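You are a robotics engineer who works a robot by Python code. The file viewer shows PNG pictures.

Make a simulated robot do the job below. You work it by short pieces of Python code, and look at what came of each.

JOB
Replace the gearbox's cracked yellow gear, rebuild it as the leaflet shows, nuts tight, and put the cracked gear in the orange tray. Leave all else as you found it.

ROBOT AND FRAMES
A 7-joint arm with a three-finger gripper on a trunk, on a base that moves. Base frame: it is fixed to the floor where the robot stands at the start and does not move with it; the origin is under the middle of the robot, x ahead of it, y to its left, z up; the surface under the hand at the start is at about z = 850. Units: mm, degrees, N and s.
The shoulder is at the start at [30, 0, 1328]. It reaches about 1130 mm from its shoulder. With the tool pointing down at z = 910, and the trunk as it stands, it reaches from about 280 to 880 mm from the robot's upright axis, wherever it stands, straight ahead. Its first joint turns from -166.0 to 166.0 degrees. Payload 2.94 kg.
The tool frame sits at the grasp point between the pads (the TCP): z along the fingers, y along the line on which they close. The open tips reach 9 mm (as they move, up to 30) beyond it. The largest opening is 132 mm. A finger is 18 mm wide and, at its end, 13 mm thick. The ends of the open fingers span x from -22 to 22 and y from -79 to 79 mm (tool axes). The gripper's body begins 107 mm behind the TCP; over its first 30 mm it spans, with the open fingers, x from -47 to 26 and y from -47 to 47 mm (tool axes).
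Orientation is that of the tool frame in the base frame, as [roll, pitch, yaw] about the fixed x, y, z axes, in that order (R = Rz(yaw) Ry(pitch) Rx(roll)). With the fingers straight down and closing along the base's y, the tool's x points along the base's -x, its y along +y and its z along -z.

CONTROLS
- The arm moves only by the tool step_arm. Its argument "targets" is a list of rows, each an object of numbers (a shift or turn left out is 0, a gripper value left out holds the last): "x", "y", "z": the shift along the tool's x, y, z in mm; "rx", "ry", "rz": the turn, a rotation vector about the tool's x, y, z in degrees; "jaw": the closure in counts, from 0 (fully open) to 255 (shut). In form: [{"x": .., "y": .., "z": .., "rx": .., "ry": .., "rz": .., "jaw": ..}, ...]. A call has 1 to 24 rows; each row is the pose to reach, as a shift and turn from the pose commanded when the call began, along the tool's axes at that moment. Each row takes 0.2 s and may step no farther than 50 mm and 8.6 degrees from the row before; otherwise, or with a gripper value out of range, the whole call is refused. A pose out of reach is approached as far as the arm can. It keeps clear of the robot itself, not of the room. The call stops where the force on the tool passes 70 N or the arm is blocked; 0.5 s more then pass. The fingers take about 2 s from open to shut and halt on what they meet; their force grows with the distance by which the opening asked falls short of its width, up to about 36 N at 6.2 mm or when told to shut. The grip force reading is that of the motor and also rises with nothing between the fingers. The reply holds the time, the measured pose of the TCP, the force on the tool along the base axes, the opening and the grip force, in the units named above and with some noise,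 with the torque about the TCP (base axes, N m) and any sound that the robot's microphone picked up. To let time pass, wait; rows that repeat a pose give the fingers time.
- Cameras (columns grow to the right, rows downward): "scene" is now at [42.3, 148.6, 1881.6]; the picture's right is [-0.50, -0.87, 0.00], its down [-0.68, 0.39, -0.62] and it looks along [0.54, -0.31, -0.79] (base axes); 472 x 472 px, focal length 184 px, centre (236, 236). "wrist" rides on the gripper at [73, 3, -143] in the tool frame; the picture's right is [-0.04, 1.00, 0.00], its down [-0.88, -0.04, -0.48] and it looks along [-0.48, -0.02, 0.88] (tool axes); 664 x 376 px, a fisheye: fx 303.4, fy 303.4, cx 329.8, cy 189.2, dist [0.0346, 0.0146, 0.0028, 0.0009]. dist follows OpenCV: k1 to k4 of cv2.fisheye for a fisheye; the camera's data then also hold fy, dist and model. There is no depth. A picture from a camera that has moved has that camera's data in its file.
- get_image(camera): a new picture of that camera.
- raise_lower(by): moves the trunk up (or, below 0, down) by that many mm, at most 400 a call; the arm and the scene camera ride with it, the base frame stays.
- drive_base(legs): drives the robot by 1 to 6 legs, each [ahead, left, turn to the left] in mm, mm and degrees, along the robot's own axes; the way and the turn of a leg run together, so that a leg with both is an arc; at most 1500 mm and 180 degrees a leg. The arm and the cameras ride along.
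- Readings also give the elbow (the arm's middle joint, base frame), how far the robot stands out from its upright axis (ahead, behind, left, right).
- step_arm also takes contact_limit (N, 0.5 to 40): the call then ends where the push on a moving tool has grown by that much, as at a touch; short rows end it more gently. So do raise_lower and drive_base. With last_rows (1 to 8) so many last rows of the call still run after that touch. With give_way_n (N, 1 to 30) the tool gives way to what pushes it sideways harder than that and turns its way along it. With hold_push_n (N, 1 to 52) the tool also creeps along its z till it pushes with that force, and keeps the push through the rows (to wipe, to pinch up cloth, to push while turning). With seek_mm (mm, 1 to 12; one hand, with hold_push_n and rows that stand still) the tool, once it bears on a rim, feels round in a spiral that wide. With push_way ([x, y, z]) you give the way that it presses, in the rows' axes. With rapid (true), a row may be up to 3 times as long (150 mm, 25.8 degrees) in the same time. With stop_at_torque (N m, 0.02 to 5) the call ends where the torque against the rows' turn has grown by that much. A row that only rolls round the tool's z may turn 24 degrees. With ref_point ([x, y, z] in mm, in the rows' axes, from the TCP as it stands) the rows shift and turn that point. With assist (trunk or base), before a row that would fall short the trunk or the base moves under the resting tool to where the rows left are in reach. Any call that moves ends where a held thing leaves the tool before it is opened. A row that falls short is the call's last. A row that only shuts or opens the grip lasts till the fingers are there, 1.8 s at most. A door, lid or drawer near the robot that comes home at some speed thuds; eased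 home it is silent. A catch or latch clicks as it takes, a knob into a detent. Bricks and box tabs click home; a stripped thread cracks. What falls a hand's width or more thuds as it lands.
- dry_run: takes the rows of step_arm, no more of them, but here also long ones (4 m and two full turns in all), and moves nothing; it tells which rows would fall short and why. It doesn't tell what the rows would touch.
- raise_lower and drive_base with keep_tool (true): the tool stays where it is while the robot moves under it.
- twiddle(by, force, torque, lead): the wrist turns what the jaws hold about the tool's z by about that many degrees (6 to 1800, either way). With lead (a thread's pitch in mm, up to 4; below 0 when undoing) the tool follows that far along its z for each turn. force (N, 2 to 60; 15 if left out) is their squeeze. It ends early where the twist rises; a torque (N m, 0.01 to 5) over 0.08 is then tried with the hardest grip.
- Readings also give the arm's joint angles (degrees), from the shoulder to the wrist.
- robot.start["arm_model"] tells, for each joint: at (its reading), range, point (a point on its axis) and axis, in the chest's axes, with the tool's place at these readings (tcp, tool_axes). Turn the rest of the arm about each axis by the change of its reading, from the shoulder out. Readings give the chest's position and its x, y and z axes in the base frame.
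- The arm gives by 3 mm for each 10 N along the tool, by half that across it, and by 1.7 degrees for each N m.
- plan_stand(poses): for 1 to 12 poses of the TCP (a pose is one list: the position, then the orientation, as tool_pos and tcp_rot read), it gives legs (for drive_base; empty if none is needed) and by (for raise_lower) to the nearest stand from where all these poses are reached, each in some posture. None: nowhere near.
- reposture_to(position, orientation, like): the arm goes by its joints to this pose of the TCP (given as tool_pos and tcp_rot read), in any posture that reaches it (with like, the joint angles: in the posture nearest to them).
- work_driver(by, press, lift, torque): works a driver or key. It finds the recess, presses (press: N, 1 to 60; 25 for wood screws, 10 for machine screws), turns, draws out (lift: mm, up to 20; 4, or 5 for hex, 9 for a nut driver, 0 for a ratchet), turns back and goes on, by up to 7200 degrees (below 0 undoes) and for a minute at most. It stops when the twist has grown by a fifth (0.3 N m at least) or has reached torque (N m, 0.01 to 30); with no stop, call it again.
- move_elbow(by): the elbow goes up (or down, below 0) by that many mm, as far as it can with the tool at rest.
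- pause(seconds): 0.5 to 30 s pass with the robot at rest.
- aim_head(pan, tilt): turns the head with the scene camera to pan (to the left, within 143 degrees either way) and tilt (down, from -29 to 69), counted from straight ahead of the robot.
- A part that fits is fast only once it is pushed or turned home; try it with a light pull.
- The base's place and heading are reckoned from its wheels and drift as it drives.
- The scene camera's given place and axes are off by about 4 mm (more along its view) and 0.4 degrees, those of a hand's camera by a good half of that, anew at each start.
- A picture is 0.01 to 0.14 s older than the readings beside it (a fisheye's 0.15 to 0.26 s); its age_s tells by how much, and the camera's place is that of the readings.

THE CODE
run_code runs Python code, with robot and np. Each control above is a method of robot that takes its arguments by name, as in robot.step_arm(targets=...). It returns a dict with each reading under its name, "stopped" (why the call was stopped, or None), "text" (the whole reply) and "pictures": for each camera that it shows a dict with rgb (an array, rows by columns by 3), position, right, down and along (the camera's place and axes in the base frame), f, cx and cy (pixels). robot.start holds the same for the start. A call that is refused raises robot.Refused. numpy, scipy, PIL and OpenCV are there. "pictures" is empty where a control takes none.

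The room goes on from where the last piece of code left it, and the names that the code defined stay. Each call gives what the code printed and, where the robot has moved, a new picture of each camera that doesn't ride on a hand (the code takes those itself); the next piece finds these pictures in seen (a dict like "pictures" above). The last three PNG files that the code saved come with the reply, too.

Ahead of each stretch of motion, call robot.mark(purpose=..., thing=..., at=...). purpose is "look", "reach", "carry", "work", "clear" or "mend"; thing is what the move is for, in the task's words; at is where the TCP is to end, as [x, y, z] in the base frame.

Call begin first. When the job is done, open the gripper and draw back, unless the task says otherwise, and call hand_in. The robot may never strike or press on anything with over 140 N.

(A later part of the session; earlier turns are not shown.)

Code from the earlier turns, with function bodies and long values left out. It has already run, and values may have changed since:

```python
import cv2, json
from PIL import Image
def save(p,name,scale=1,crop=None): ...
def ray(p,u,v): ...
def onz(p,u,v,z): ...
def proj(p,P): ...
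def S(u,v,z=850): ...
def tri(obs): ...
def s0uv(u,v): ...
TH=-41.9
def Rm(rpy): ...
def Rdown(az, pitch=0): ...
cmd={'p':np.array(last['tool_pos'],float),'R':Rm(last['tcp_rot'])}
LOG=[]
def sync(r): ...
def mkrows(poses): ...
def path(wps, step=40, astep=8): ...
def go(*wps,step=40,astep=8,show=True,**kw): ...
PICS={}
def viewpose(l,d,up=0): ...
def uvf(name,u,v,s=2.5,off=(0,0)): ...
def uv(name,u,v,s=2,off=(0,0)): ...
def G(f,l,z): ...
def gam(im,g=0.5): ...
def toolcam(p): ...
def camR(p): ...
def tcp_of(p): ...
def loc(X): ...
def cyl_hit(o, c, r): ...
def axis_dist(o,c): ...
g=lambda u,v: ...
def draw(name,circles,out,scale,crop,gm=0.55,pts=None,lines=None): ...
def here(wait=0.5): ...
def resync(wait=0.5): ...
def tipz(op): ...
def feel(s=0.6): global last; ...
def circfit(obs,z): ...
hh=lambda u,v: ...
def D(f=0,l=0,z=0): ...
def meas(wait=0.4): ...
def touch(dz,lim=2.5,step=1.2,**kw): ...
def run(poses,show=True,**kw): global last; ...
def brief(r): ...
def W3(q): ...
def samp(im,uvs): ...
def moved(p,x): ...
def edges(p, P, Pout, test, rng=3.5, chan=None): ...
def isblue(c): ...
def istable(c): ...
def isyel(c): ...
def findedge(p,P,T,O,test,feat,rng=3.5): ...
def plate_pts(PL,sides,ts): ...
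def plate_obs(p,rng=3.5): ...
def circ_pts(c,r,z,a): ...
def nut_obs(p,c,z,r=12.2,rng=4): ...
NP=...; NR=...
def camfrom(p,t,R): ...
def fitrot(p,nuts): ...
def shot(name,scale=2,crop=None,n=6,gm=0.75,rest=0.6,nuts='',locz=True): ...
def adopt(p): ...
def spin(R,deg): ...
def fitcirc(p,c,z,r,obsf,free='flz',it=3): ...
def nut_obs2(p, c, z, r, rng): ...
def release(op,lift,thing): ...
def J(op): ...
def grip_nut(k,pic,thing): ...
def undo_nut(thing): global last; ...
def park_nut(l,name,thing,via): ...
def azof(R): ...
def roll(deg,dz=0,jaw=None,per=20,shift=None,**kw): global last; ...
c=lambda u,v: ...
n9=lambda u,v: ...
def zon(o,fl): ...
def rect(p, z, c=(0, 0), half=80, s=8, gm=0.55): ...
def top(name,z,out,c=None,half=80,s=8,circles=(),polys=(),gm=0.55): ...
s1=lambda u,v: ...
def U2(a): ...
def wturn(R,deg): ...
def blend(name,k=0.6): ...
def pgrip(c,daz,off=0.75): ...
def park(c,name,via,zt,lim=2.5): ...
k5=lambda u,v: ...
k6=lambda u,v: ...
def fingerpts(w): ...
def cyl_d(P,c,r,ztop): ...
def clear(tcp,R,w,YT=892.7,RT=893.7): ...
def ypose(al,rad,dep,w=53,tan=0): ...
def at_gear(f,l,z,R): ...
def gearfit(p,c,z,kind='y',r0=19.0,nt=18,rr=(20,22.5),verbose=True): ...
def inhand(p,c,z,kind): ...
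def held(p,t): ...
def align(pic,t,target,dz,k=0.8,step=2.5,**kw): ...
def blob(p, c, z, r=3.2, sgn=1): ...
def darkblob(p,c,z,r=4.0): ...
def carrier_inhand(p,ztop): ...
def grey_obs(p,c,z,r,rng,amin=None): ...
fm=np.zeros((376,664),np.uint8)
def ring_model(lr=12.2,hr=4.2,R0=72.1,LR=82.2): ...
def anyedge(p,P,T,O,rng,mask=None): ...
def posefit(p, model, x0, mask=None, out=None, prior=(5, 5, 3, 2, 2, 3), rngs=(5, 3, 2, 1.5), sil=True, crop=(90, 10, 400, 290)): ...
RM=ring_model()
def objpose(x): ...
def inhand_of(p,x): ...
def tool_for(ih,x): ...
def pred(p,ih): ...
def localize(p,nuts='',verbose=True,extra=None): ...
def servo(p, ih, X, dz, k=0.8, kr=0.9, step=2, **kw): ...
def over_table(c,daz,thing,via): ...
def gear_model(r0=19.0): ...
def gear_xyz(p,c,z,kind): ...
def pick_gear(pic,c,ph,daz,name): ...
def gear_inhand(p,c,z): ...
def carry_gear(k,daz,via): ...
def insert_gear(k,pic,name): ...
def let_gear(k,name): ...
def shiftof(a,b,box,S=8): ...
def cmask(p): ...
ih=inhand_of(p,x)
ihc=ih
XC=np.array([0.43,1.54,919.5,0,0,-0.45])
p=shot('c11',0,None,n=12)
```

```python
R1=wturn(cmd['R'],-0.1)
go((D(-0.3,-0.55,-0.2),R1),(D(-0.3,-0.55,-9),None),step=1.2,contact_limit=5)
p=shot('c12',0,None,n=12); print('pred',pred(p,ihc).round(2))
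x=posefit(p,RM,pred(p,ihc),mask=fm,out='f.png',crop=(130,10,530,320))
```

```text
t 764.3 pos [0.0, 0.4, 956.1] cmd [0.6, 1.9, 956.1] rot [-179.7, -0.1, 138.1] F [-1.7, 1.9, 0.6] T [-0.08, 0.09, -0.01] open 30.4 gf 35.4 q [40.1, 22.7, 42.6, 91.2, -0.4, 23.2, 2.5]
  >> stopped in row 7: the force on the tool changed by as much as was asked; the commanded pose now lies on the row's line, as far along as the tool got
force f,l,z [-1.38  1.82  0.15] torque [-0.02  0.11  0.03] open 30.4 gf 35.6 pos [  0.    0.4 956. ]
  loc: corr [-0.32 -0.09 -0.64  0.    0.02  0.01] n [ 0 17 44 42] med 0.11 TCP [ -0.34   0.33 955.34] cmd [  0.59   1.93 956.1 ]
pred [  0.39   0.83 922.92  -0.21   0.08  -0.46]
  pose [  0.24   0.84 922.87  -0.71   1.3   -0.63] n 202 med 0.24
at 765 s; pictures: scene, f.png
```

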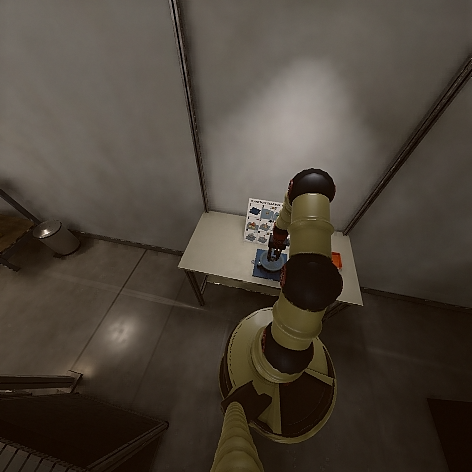

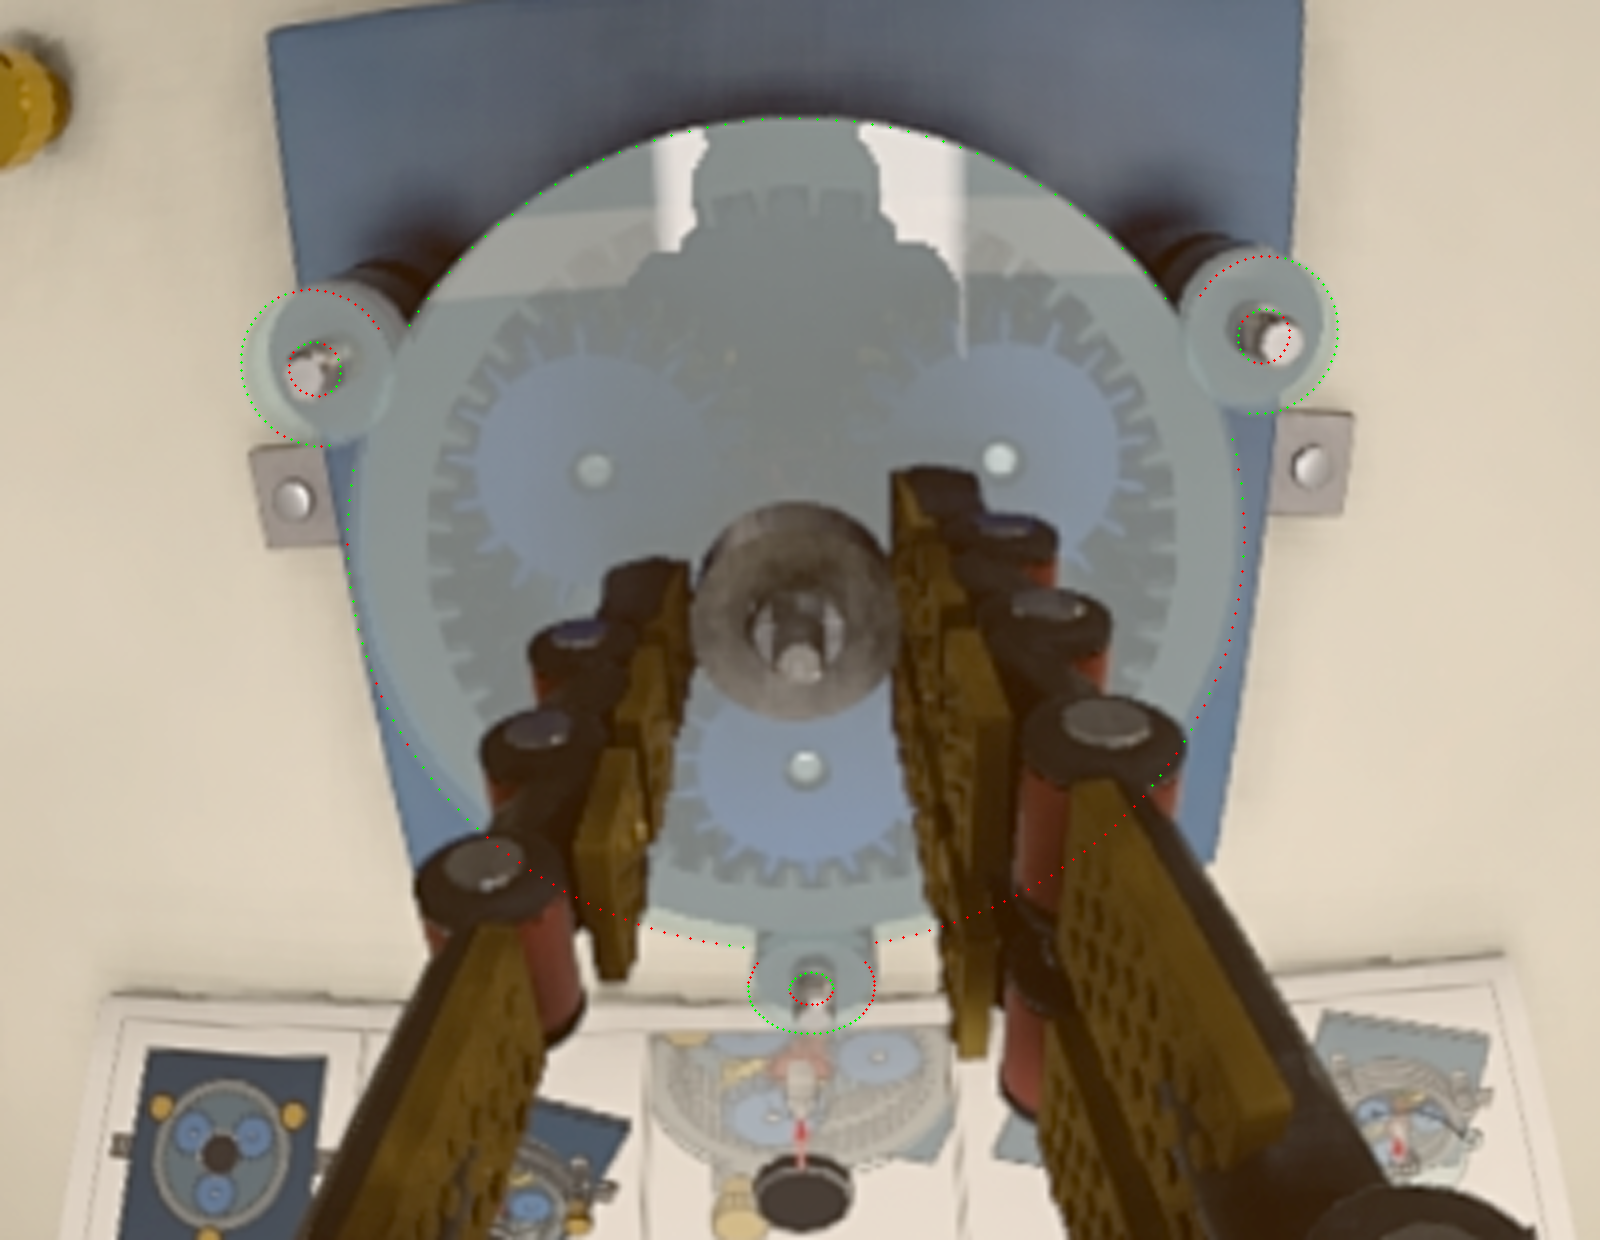

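```python
def lugs(name,z,out):
    ims=[top(name,z,None,c=np.array(NP[k]),half=17,s=16,circles=[(NP[k],3.6),(NP[k],12.2)],gm=0.9) for k in 'LBR']
    return np.hstack(ims)
Image.fromarray(np.vstack([lugs('c12',923,None),lugs('c11',925.9,None),lugs('c3',919.5,None)])).save('cmp.png')
print(LOG[-1])
```

```text
t: 764.3
tool_pos: [688.5, -38.0, 956.1]
tcp_rot: [-179.7, -0.1, 138.1]
ft_force: [0.0, 2.6, 0.6]
ft_torque: [0.0, 0.12, -0.01]
opening: 30.4
finger_force: 35.4
joint angles: [40.1, 22.7, 42.6, 91.2, -0.4, 23.2, 2.5]
elbow: [527.9, 91.7, 1591.7]
joints allow a turn about the tool's z of: [170.0, -170.0]
trunk travel left (down, up): [-391.0, 149.0]
robot x, y, heading: [261.3, 289.4, 0.7]
stands out: [490.0, 302.0, 271.0, 394.0]
chest position: [268.9, 288.6, 1327.1]
chest axes: [[1.0, 0.0064, -0.004], [-0.0064, 1.0, 0.0015], [0.004, -0.0015, 1.0]]
head pan, tilt: [-29.8, 51.5]
stopped in row 7: the force on the tool changed by as much as was asked; the commanded pose now lies on the row's line, as far along as the tool got
at 765 s; pictures: cmp.png
```

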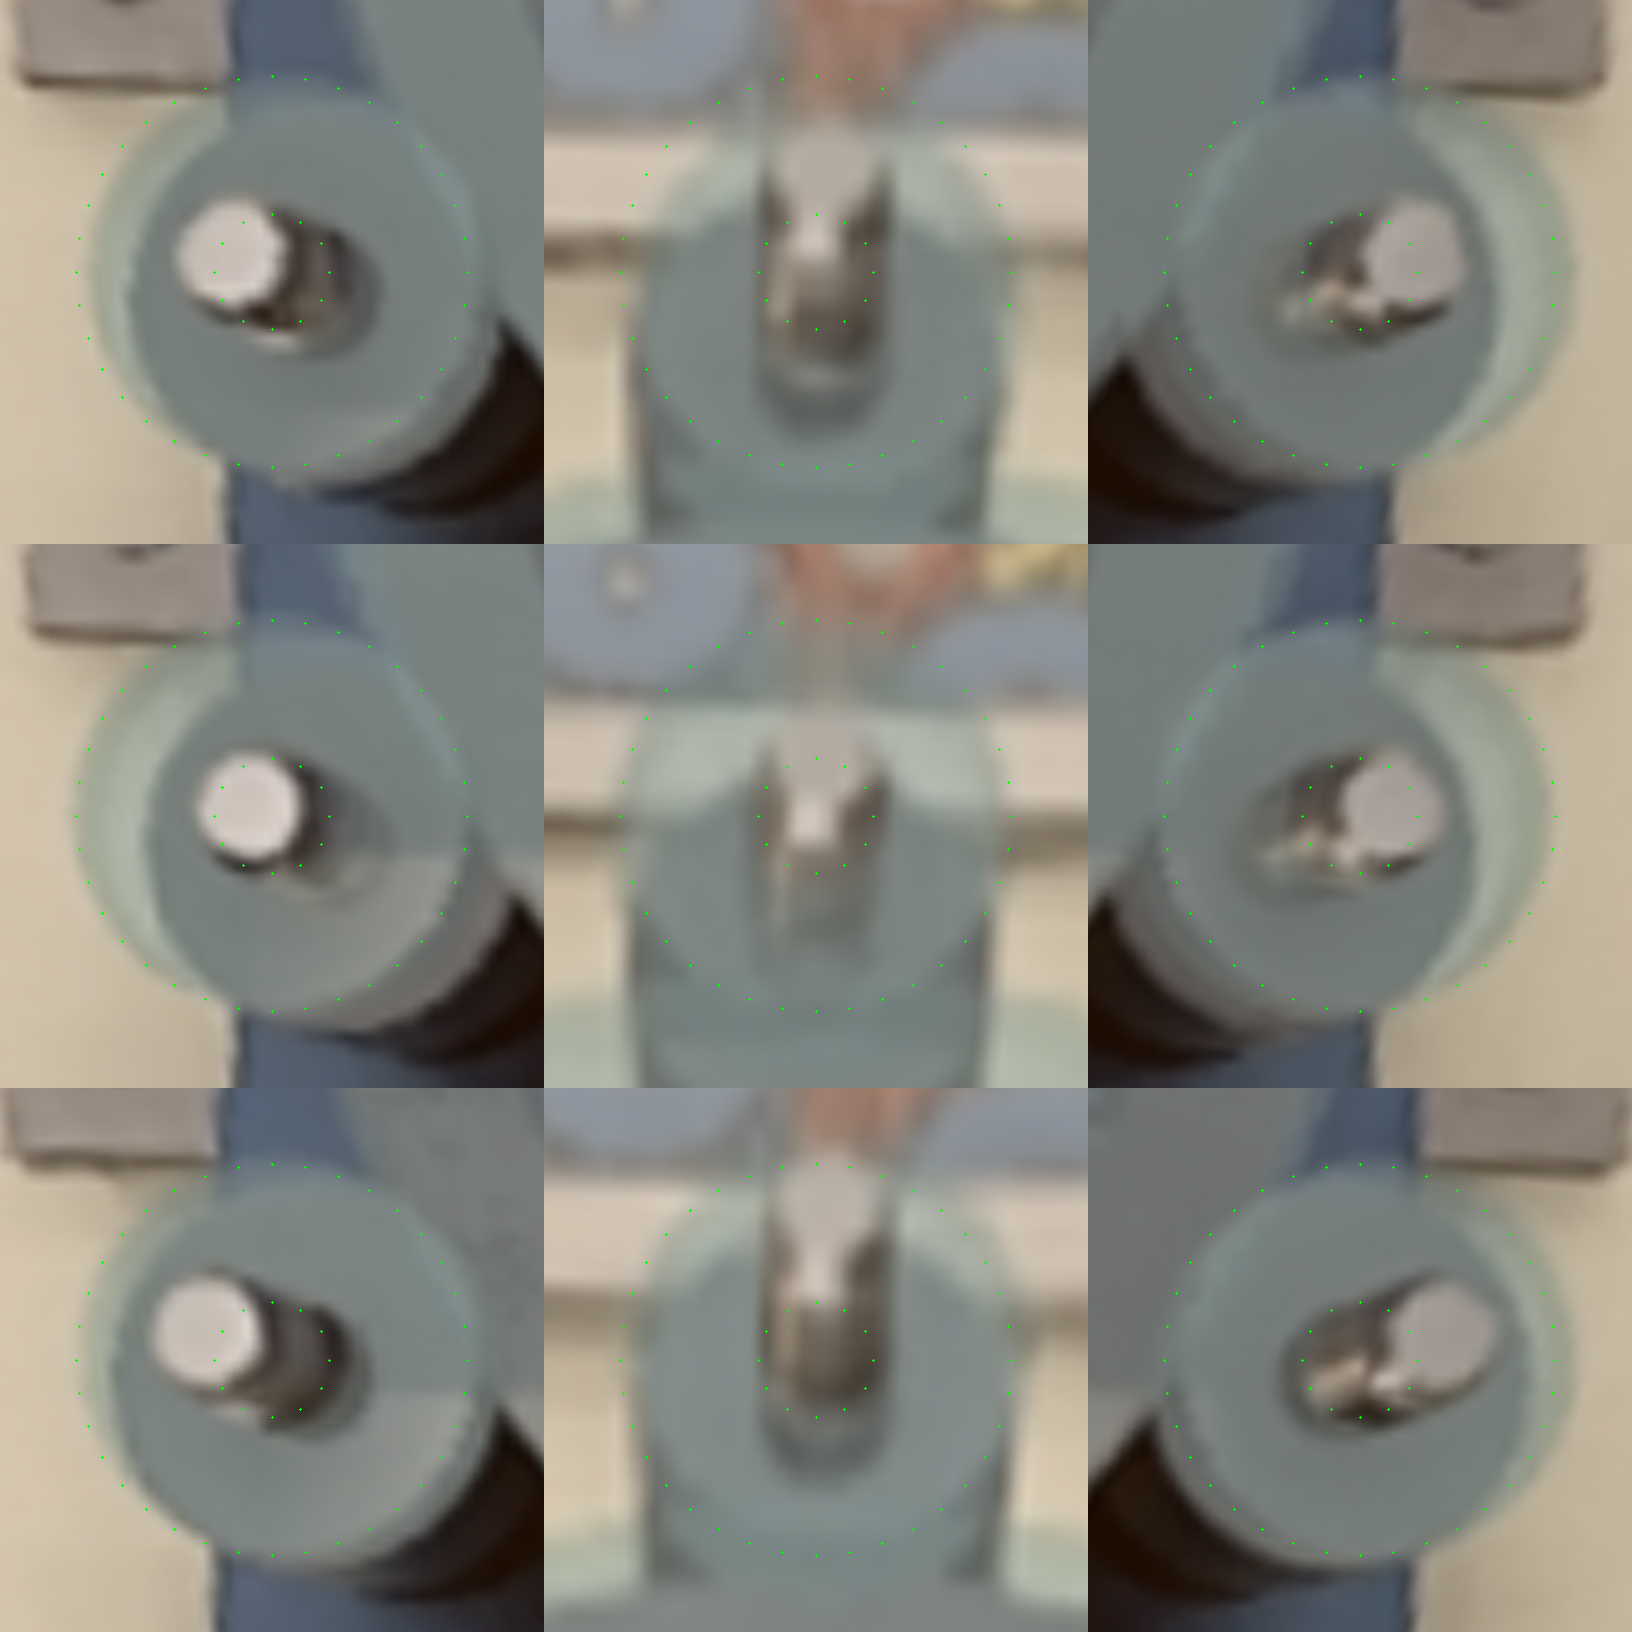

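```python
R1=wturn(cmd['R'],0.2)
go((D(0,0.7,0.3),R1),(D(0,0.8,0.3),None),step=1.2,show=False)
go((D(0,0,-5.5),None),step=1.1,contact_limit=5)
p=shot('c13',0,None,n=12); print('pred',pred(p,ihc).round(2))
x=posefit(p,RM,pred(p,ihc),mask=fm,out='f.png',crop=(130,10,530,320))
```

```text
t 766.7 pos [0.5, 1.7, 953.0] cmd [0.6, 2.7, 953.0] rot [179.9, 0.2, 138.2] F [0.0, -0.6, -0.1] T [-0.03, -0.07, 0.01] open 30.4 gf 35.8 q [40.1, 22.8, 42.8, 91.3, 0.6, 22.7, 1.6]
  >> stopped in row 5: the force on the tool changed by as much as was asked; the commanded pose now lies on the row's line, as far along as the tool got
force f,l,z [-0.2  -0.39 -0.43] torque [-0.08 -0.09  0.01] open 30.4 gf 35.5 pos [  0.1   1.3 953.1]
  loc: corr [-1.04 -0.38  0.38 -0.01  0.01  0.09] n [ 0 15 43 43] med 0.1 TCP [ -0.89   1.05 953.49] cmd [  0.59   2.73 953.  ]
pred [ -0.04   1.77 921.07   0.19  -0.14  -0.48]
  pose [  0.     1.62 921.08   0.16   0.31  -0.53] n 204 med 0.21
at 767 s; pictures: scene, f.png
```

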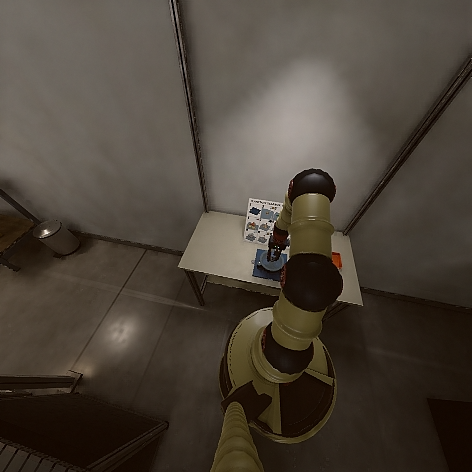

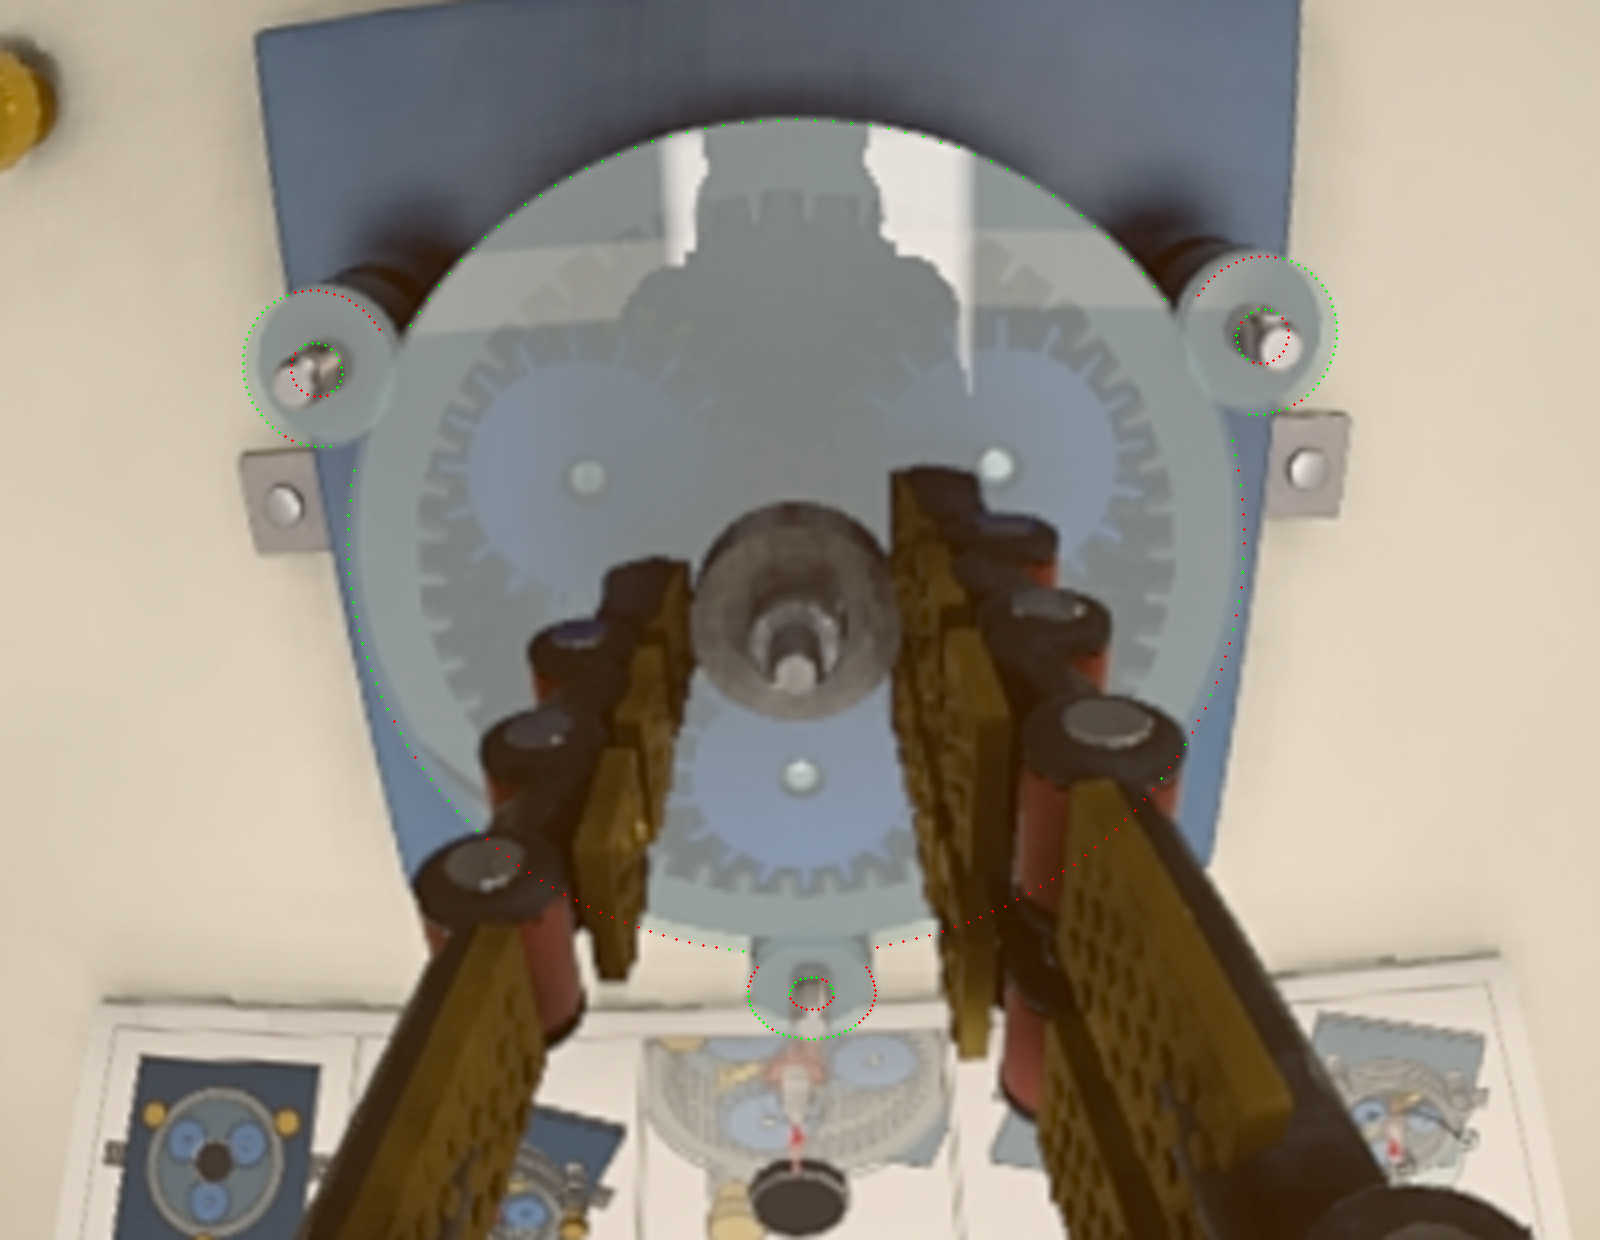

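```python
robot.mark(purpose='clear',thing='clear cover',at=G(0.6,2.7,984).round().tolist())
go((D(z=-0.4),None,J(44)),show=False); go((D(z=16),None),(D(z=32),None),step=16,show=False)
p=shot('c14',0,None,n=12)
x=posefit(p,RM,np.array([0.3,1.5,920.3,0,0,-0.5]),mask=fm,out='f.png',crop=(130,10,530,320))
for n in ('c1','c2'):
    print(n,loc(PICS[n]['tcp']).round(1)); posefit(PICS[n],RM,np.array([0.3,1.5,920.3,0,0,-0.5]),mask=fm)
Image.fromarray(np.vstack([lugs('c14',920.3,None),lugs('c1',920.3,None)])).save('cmp.png')
```

```text
force f,l,z [ 0.27  0.3  -0.16] torque [-0.02 -0.02  0.01] open 44.9 gf 0.0 pos [  0.1   1.7 982.6]
  loc: corr [-0.98 -0.61  0.83 -0.01  0.01  0.08] n [ 1 42 35 37] med 0.09 TCP [ -0.87   1.14 983.43] cmd [  0.59   2.73 984.6 ]
  pose [  0.03   1.18 919.68  -0.97  -0.54  -0.47] n 203 med 0.18
c1 [ -1.7   3.8 990. ]
  pose [  0.2    1.41 919.53  -0.89  -0.35  -0.46] n 210 med 0.24
c2 [  2.3  -0.1 951.2]
  pose [  0.15   1.23 920.55  -0.19   0.15  -0.5 ] n 188 med 0.17
at 770 s; pictures: scene, f.png, cmp.png
```

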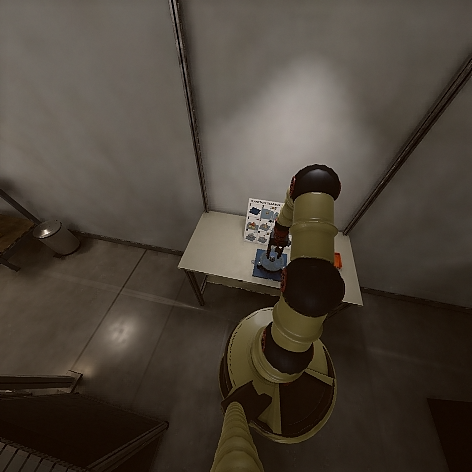

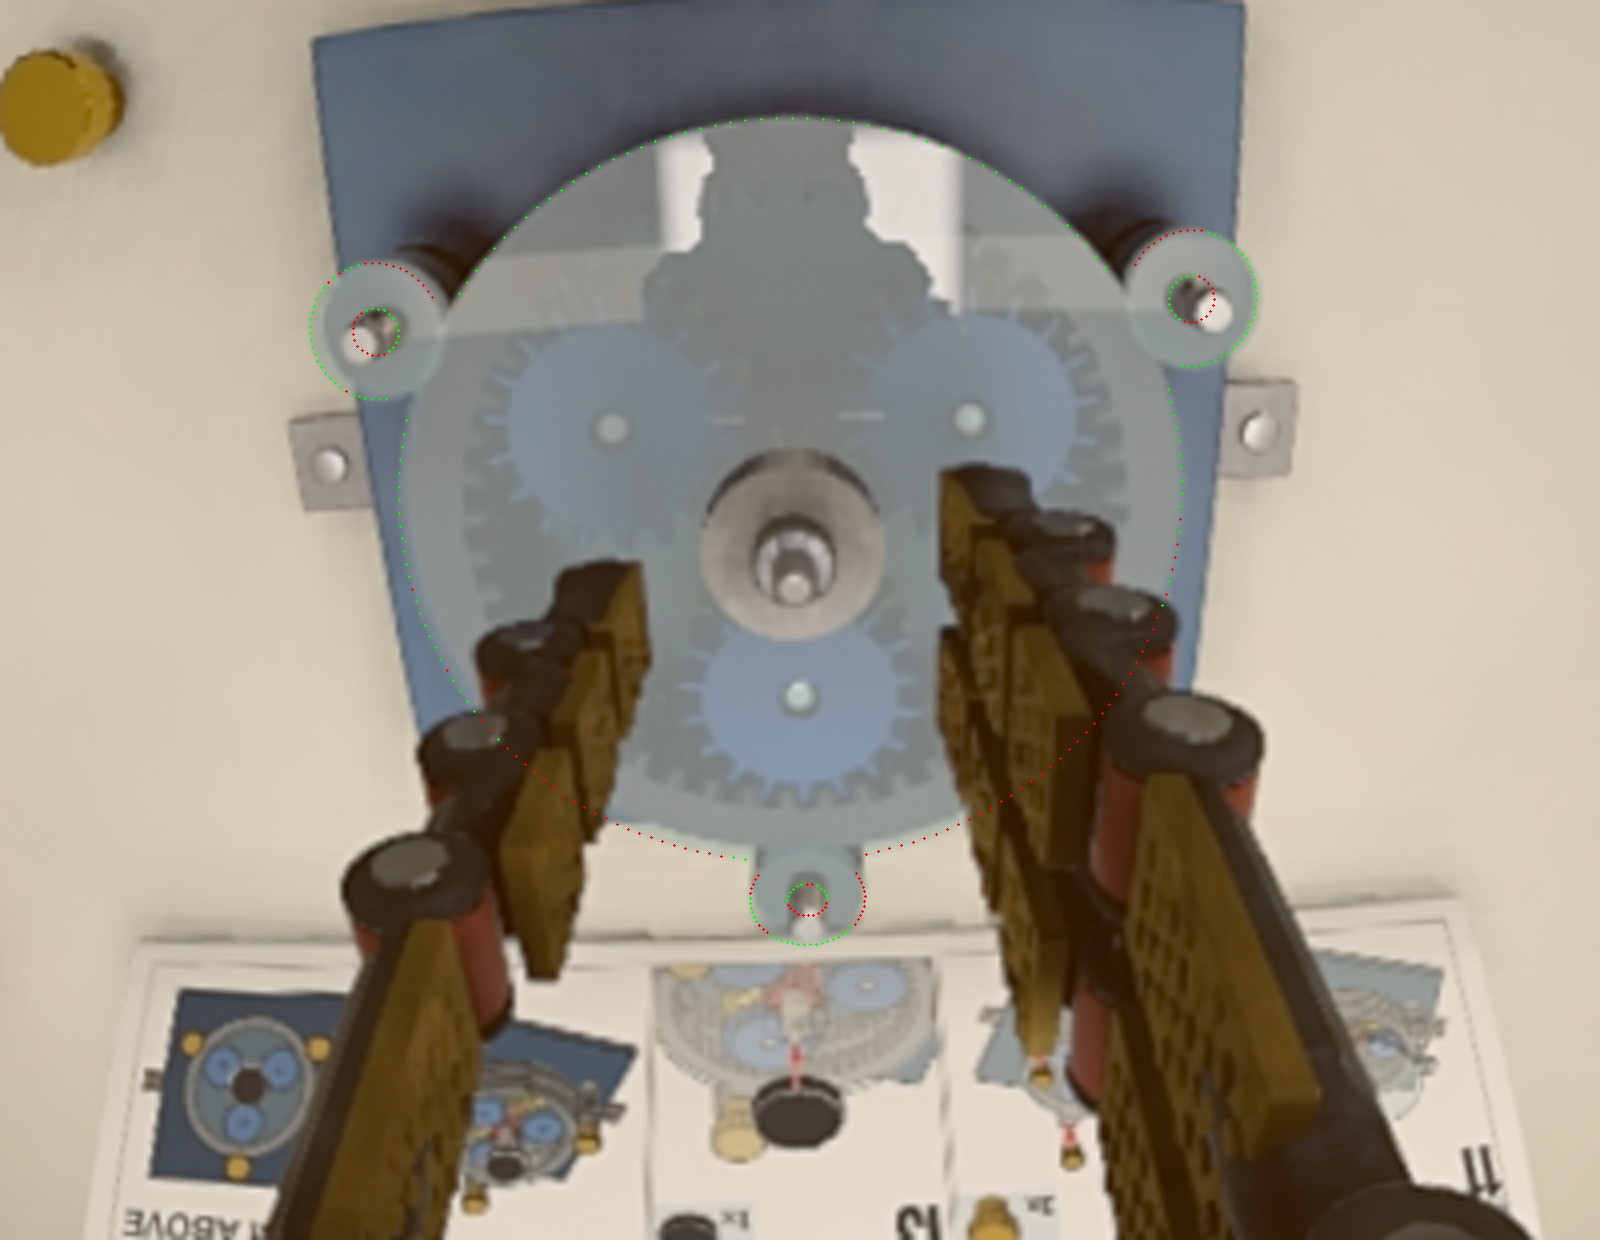

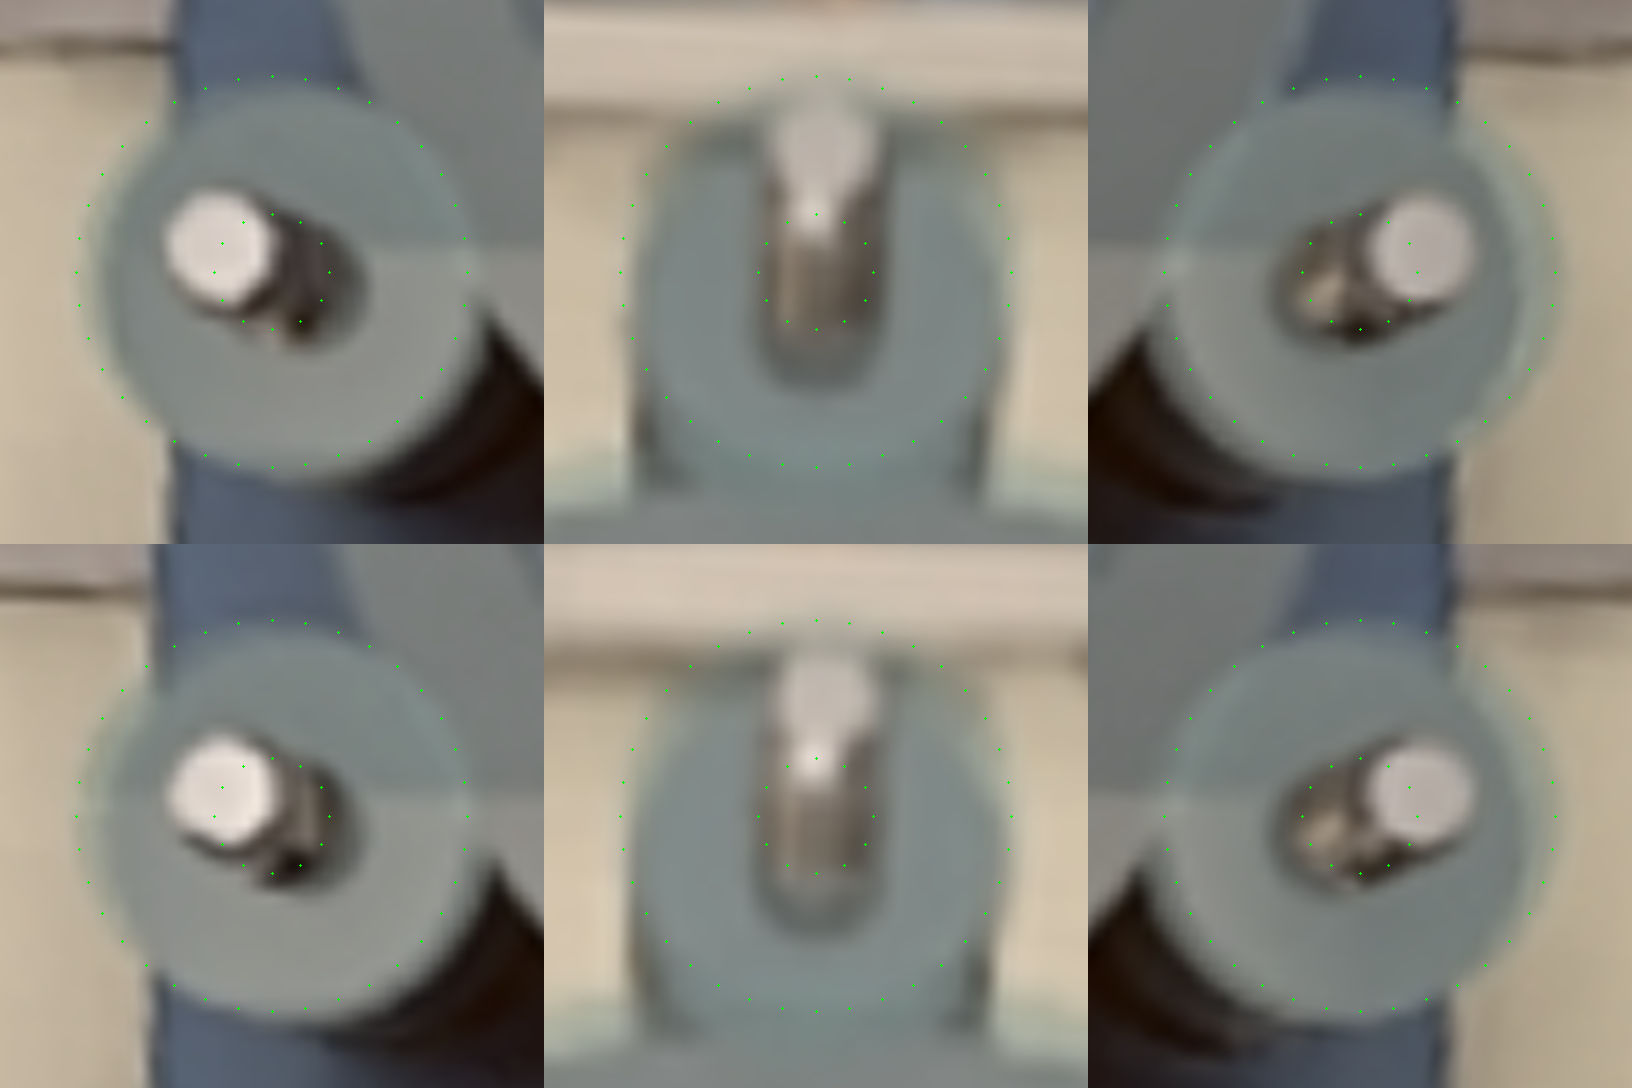

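```python
for i in range(1,16):
    p=PICS['n%d'%i]; print(i,loc(p['tcp']).round(2),round(azof(p['R']),1))
known=('tool_pos','tcp_rot','ft_force:','ft_torque:','opening','finger_force','joint angles','elbow','trunk travel','robot x','stands out','chest','head pan','joints allow')
for i,t in enumerate(LOG):
    tt=float(t.split('\n')[0][3:])
    if tt<420 and tt>30:
        d=dict(l.split(': ',1) for l in t.split('\n') if ': ' in l)
        ex=[l for l in t.split('\n')[1:] if not l.startswith(known) and not l.startswith('mean')]
        print(i,tt,loc(np.array(eval(d['tool_pos']))).round(1),d['tcp_rot'],d['ft_force'],d['ft_torque'],d['opening'],[e[:150] for e in ex])
```

```text
1 [-41.94 -70.54 980.9 ] -41.9
2 [-40.1  -69.59 962.14] -42.0
3 [-40.   -70.39 966.58] 102.4
4 [-40.88 -70.15 971.46] 102.6
5 [ -95.86 -269.66  892.14] -41.6
6 [-42.17  71.93 980.49] -41.6
7 [-39.61  72.62 961.53] -41.7
8 [-38.2   71.1  970.45] 118.2
9 [ -94.85 -216.36  893.25] -41.7
10 [ 79.42  -1.45 980.87] -41.6
11 [ 82.54   0.39 960.19] -41.7
12 [ 83.7   -0.8  966.42] 106.7
13 [ 80.7    1.68 965.36] -63.5
14 [ 81.04   0.05 976.28] -13.3
15 [ -95.02 -159.53  892.29] -41.8
8 30.3 [ -90.1 -339.1  885.1] [-179.7, 0.0, 138.2] [-0.3, -0.3, 2.0] [0.01, 0.01, 0.02] 43.9 ["stopped in row 12: the force on the tool changed by as much as was asked; the commanded pose now lies on the row's line, as far along as the tool got"]
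9 31.9 [ -89.8 -339.4  885.5] [-179.7, -0.1, 138.2] [0.6, -0.5, -0.3] [-0.02, 0.02, -0.01] 62.4 []
10 32.6 [ -89.7 -337.9  926.4] [-179.6, 0.2, 138.1] [-0.7, -0.3, 0.1] [0.01, 0.03, 0.01] 62.4 []
11 34.9 [-42.2 -69.2 980.5] [-179.9, 0.0, 138.1] [0.1, -0.5, 0.2] [-0.02, 0.05, -0.01] 46.2 []
12 37.7 [-40.  -70.1 962.5] [179.9, 0.3, 137.9] [0.7, 0.5, 0.9] [-0.01, 0.03, -0.07] 26.0 []
13 38.8 [-40.  -70.1 962.5] [179.9, 0.1, 138.6] [-0.2, 1.4, 2.1] [0.0, -0.02, -0.15] 26.0 []
14 39.3 [-39.9 -70.1 962.5] [179.8, 0.2, 140.0] [1.5, 1.9, 2.6] [-0.01, -0.06, -0.1] 26.0 []
15 39.7 [-39.9 -70.1 962.5] [179.8, 0.2, 140.8] [2.3, 2.3, 1.4] [0.0, -0.01, -0.08] 26.0 []
16 131.1 [-41.8 -71.5 994.6] [-179.7, -0.1, -77.4] [0.3, 0.0, -0.7] [-0.01, 0.0, 0.02] 25.7 []
17 135.6 [ -96.3 -270.   904.4] [-179.8, 0.0, 138.2] [0.2, -0.8, -0.5] [-0.01, 0.01, 0.0] 25.7 []
18 138.5 [ -94.4 -270.3  892.3] [-179.9, 0.1, 138.5] [-0.2, 0.7, -0.4] [-0.05, 0.01, 0.0] 25.7 ["stopped in row 12: the force on the tool changed by as much as was asked; the commanded pose now lies on the row's line, as far along as the tool got"]
19 139.4 [ -95.5 -269.6  892.1] [-179.8, 0.1, 138.4] [-1.9, -0.3, 4.7] [-0.02, 0.12, 0.02] 25.7 []
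20 142.2 [ -95.4 -270.5  919.5] [-179.9, 0.0, 138.3] [1.1, 0.2, -0.2] [0.02, 0.03, 0.01] 42.3 []
21 145.0 [-43.3  73.2 981.6] [-179.7, 0.1, 138.4] [0.1, -0.4, -0.2] [-0.01, 0.02, 0.01] 42.3 []
22 147.6 [-38.3  73.7 961.8] [-179.9, 0.2, 138.2] [-1.4, -4.7, -0.5] [-0.02, -0.03, -0.08] 26.0 []
23 243.8 [ -95.7 -216.2  916.5] [-179.9, 0.1, 138.3] [-0.1, -0.4, -0.4] [0.0, 0.01, 0.01] 25.6 []
24 244.6 [ -94.2 -216.6  900.1] [-179.9, 0.1, 138.3] [0.6, 0.0, -1.2] [0.0, -0.01, 0.03] 25.6 []
25 246.9 [ -94.9 -216.7  892.4] [-179.9, 0.1, 138.3] [0.7, 0.4, -1.5] [-0.01, 0.0, -0.05] 25.6 ["stopped in row 9: the force on the tool changed by as much as was asked; the commanded pose now lies on the row's line, as far along as the tool got"]
26 249.1 [ -96.4 -215.3  921.8] [-179.9, 0.0, 138.3] [-0.5, 0.4, -0.6] [0.03, 0.0, -0.02] 42.2 []
27 252.2 [ 80.   -0.2 981.7] [-179.9, 0.0, 138.3] [-1.2, 0.8, 0.2] [0.02, -0.03, -0.01] 42.2 []
28 254.8 [ 83.9   0.6 960.4] [-180.0, 0.0, 138.2] [1.1, 1.6, -0.2] [-0.03, 0.01, -0.08] 25.6 []
29 397.4 [ 83.5   3.4 965.5] [-179.8, -0.1, -73.3] [-0.7, 0.5, 0.1] [-0.03, 0.01, -0.04] 25.7 []
30 399.2 [ 83.2   3.1 965.7] [-179.7, -0.2, -73.3] [0.1, 1.1, -0.2] [0.0, -0.03, 0.01] 25.7 ["stopped in row 4: the force on the tool changed by as much as was asked; the commanded pose now lies on the row's line, as far along as the tool got"]
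31 400.8 [ 83.1   1.7 965.7] [-179.7, -0.1, -73.3] [-0.1, 0.2, -0.7] [-0.01, 0.04, 0.01] 40.4 []
32 403.1 [ 83.4   2.3 966.7] [-180.0, 0.1, 116.2] [0.4, -0.1, 0.2] [-0.01, -0.03, 0.02] 40.4 []
33 405.3 [ 83.1   0.1 966.9] [179.9, 0.1, 6.6] [-0.7, -0.8, -0.1] [0.05, 0.02, -0.01] 40.4 []
34 406.4 [ 83.    0.3 966.7] [180.0, 0.2, 6.6] [0.3, -0.1, 0.2] [0.02, 0.0, 0.01] 25.5 []
35 409.7 [ 82.4  -0.2 968.3] [-179.9, 0.1, 166.8] [0.8, 0.0, -0.9] [0.02, -0.05, 0.01] 25.5 []
36 412.1 [ 82.9   1.5 977. ] [-180.0, 0.0, 166.7] [-0.2, 0.1, -0.6] [-0.02, -0.04, 0.01] 25.5 []
37 416.3 [ -93.8 -160.2  899.5] [-179.8, -0.1, 138.2] [-0.7, 0.7, -0.6] [-0.03, -0.01, 0.0] 25.5 []
38 418.4 [ -95.1 -160.1  891.3] [-179.8, -0.1, 138.2] [0.1, 0.8, -0.7] [0.03, -0.02, 0.02] 25.5 ["stopped in row 8: the force on the tool changed by as much as was asked; the commanded pose now lies on the row's line, as far along as the tool got"]
at 770 s; pictures: none, as the robot has not moved
```

```python
ims=[cv2.putText(cv2.resize(gam(PICS['n%d'%i]['rgb'],.7)[90:230,270:400],None,fx=3,fy=3,interpolation=cv2.INTER_CUBIC),str(i),(5,25),0,1,(0,255,0),2) for i in range(1,16)]
Image.fromarray(np.vstack([np.hstack(ims[i:i+5]) for i in (0,5,10)])).save('old.png')
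```

```text
at 770 s; pictures: old.png
```

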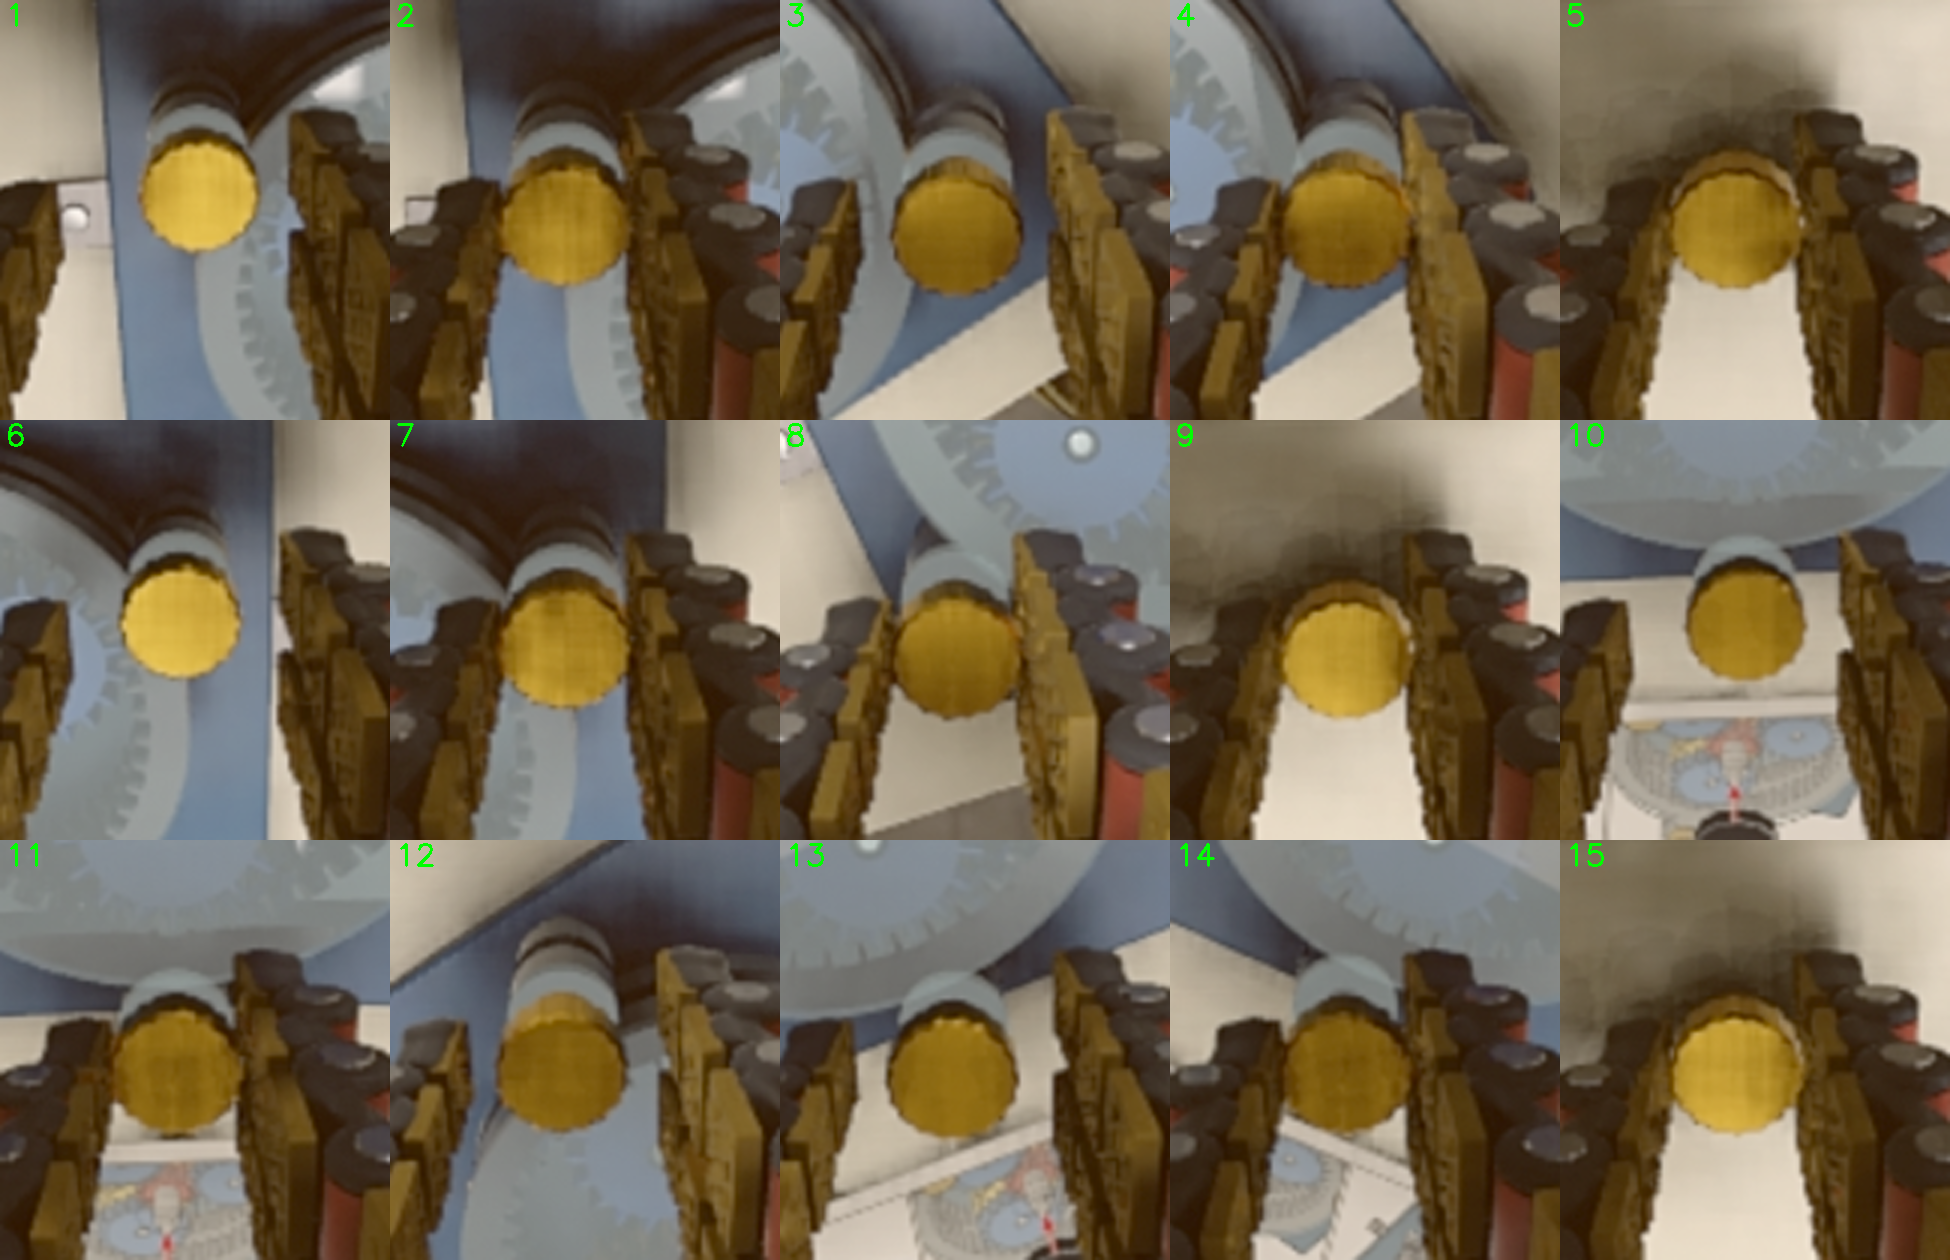

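```python
for n,k in (('n1','R'),('n2','R'),('n3','R'),('n4','R'),('n6','L'),('n7','L'),('n8','L'),('n10','B'),('n11','B'),('n12','B'),('n13','B'),('n14','B')):
    p=PICS[n]; q=localize(camfrom(p,*p['read']),verbose=False)
    z0={'n3':947,'n4':953,'n8':952,'n12':947,'n13':947,'n14':958}.get(n,943.2)
    x,m,e=fitcirc(q,NP[k],z0,NR,nut_obs2,'flz')
    x2,m2,e2=fitcirc(q,NP[k],z0,NR,nut_obs2,'fl')
    print(n,k,'az',round(azof(q['R'])-TH),'tcp',loc(q['tcp']).round(1),'flz',(x[:2]-NP[k]).round(2),x[2],m,e,'| fl',(x2[:2]-NP[k]).round(2),'inhand',(q['R'].T@(G(*x[:3])-q['tcp'])).round(2))
print(NR)
```

```text
Traceback (most recent call last):
  File "code128", line 2, in <module>
    p=PICS[n]; q=localize(camfrom(p,*p['read']),verbose=False)
                                     ~^^^^^^^^
KeyError: 'read'
at 770 s; pictures: none, as the robot has not moved
```

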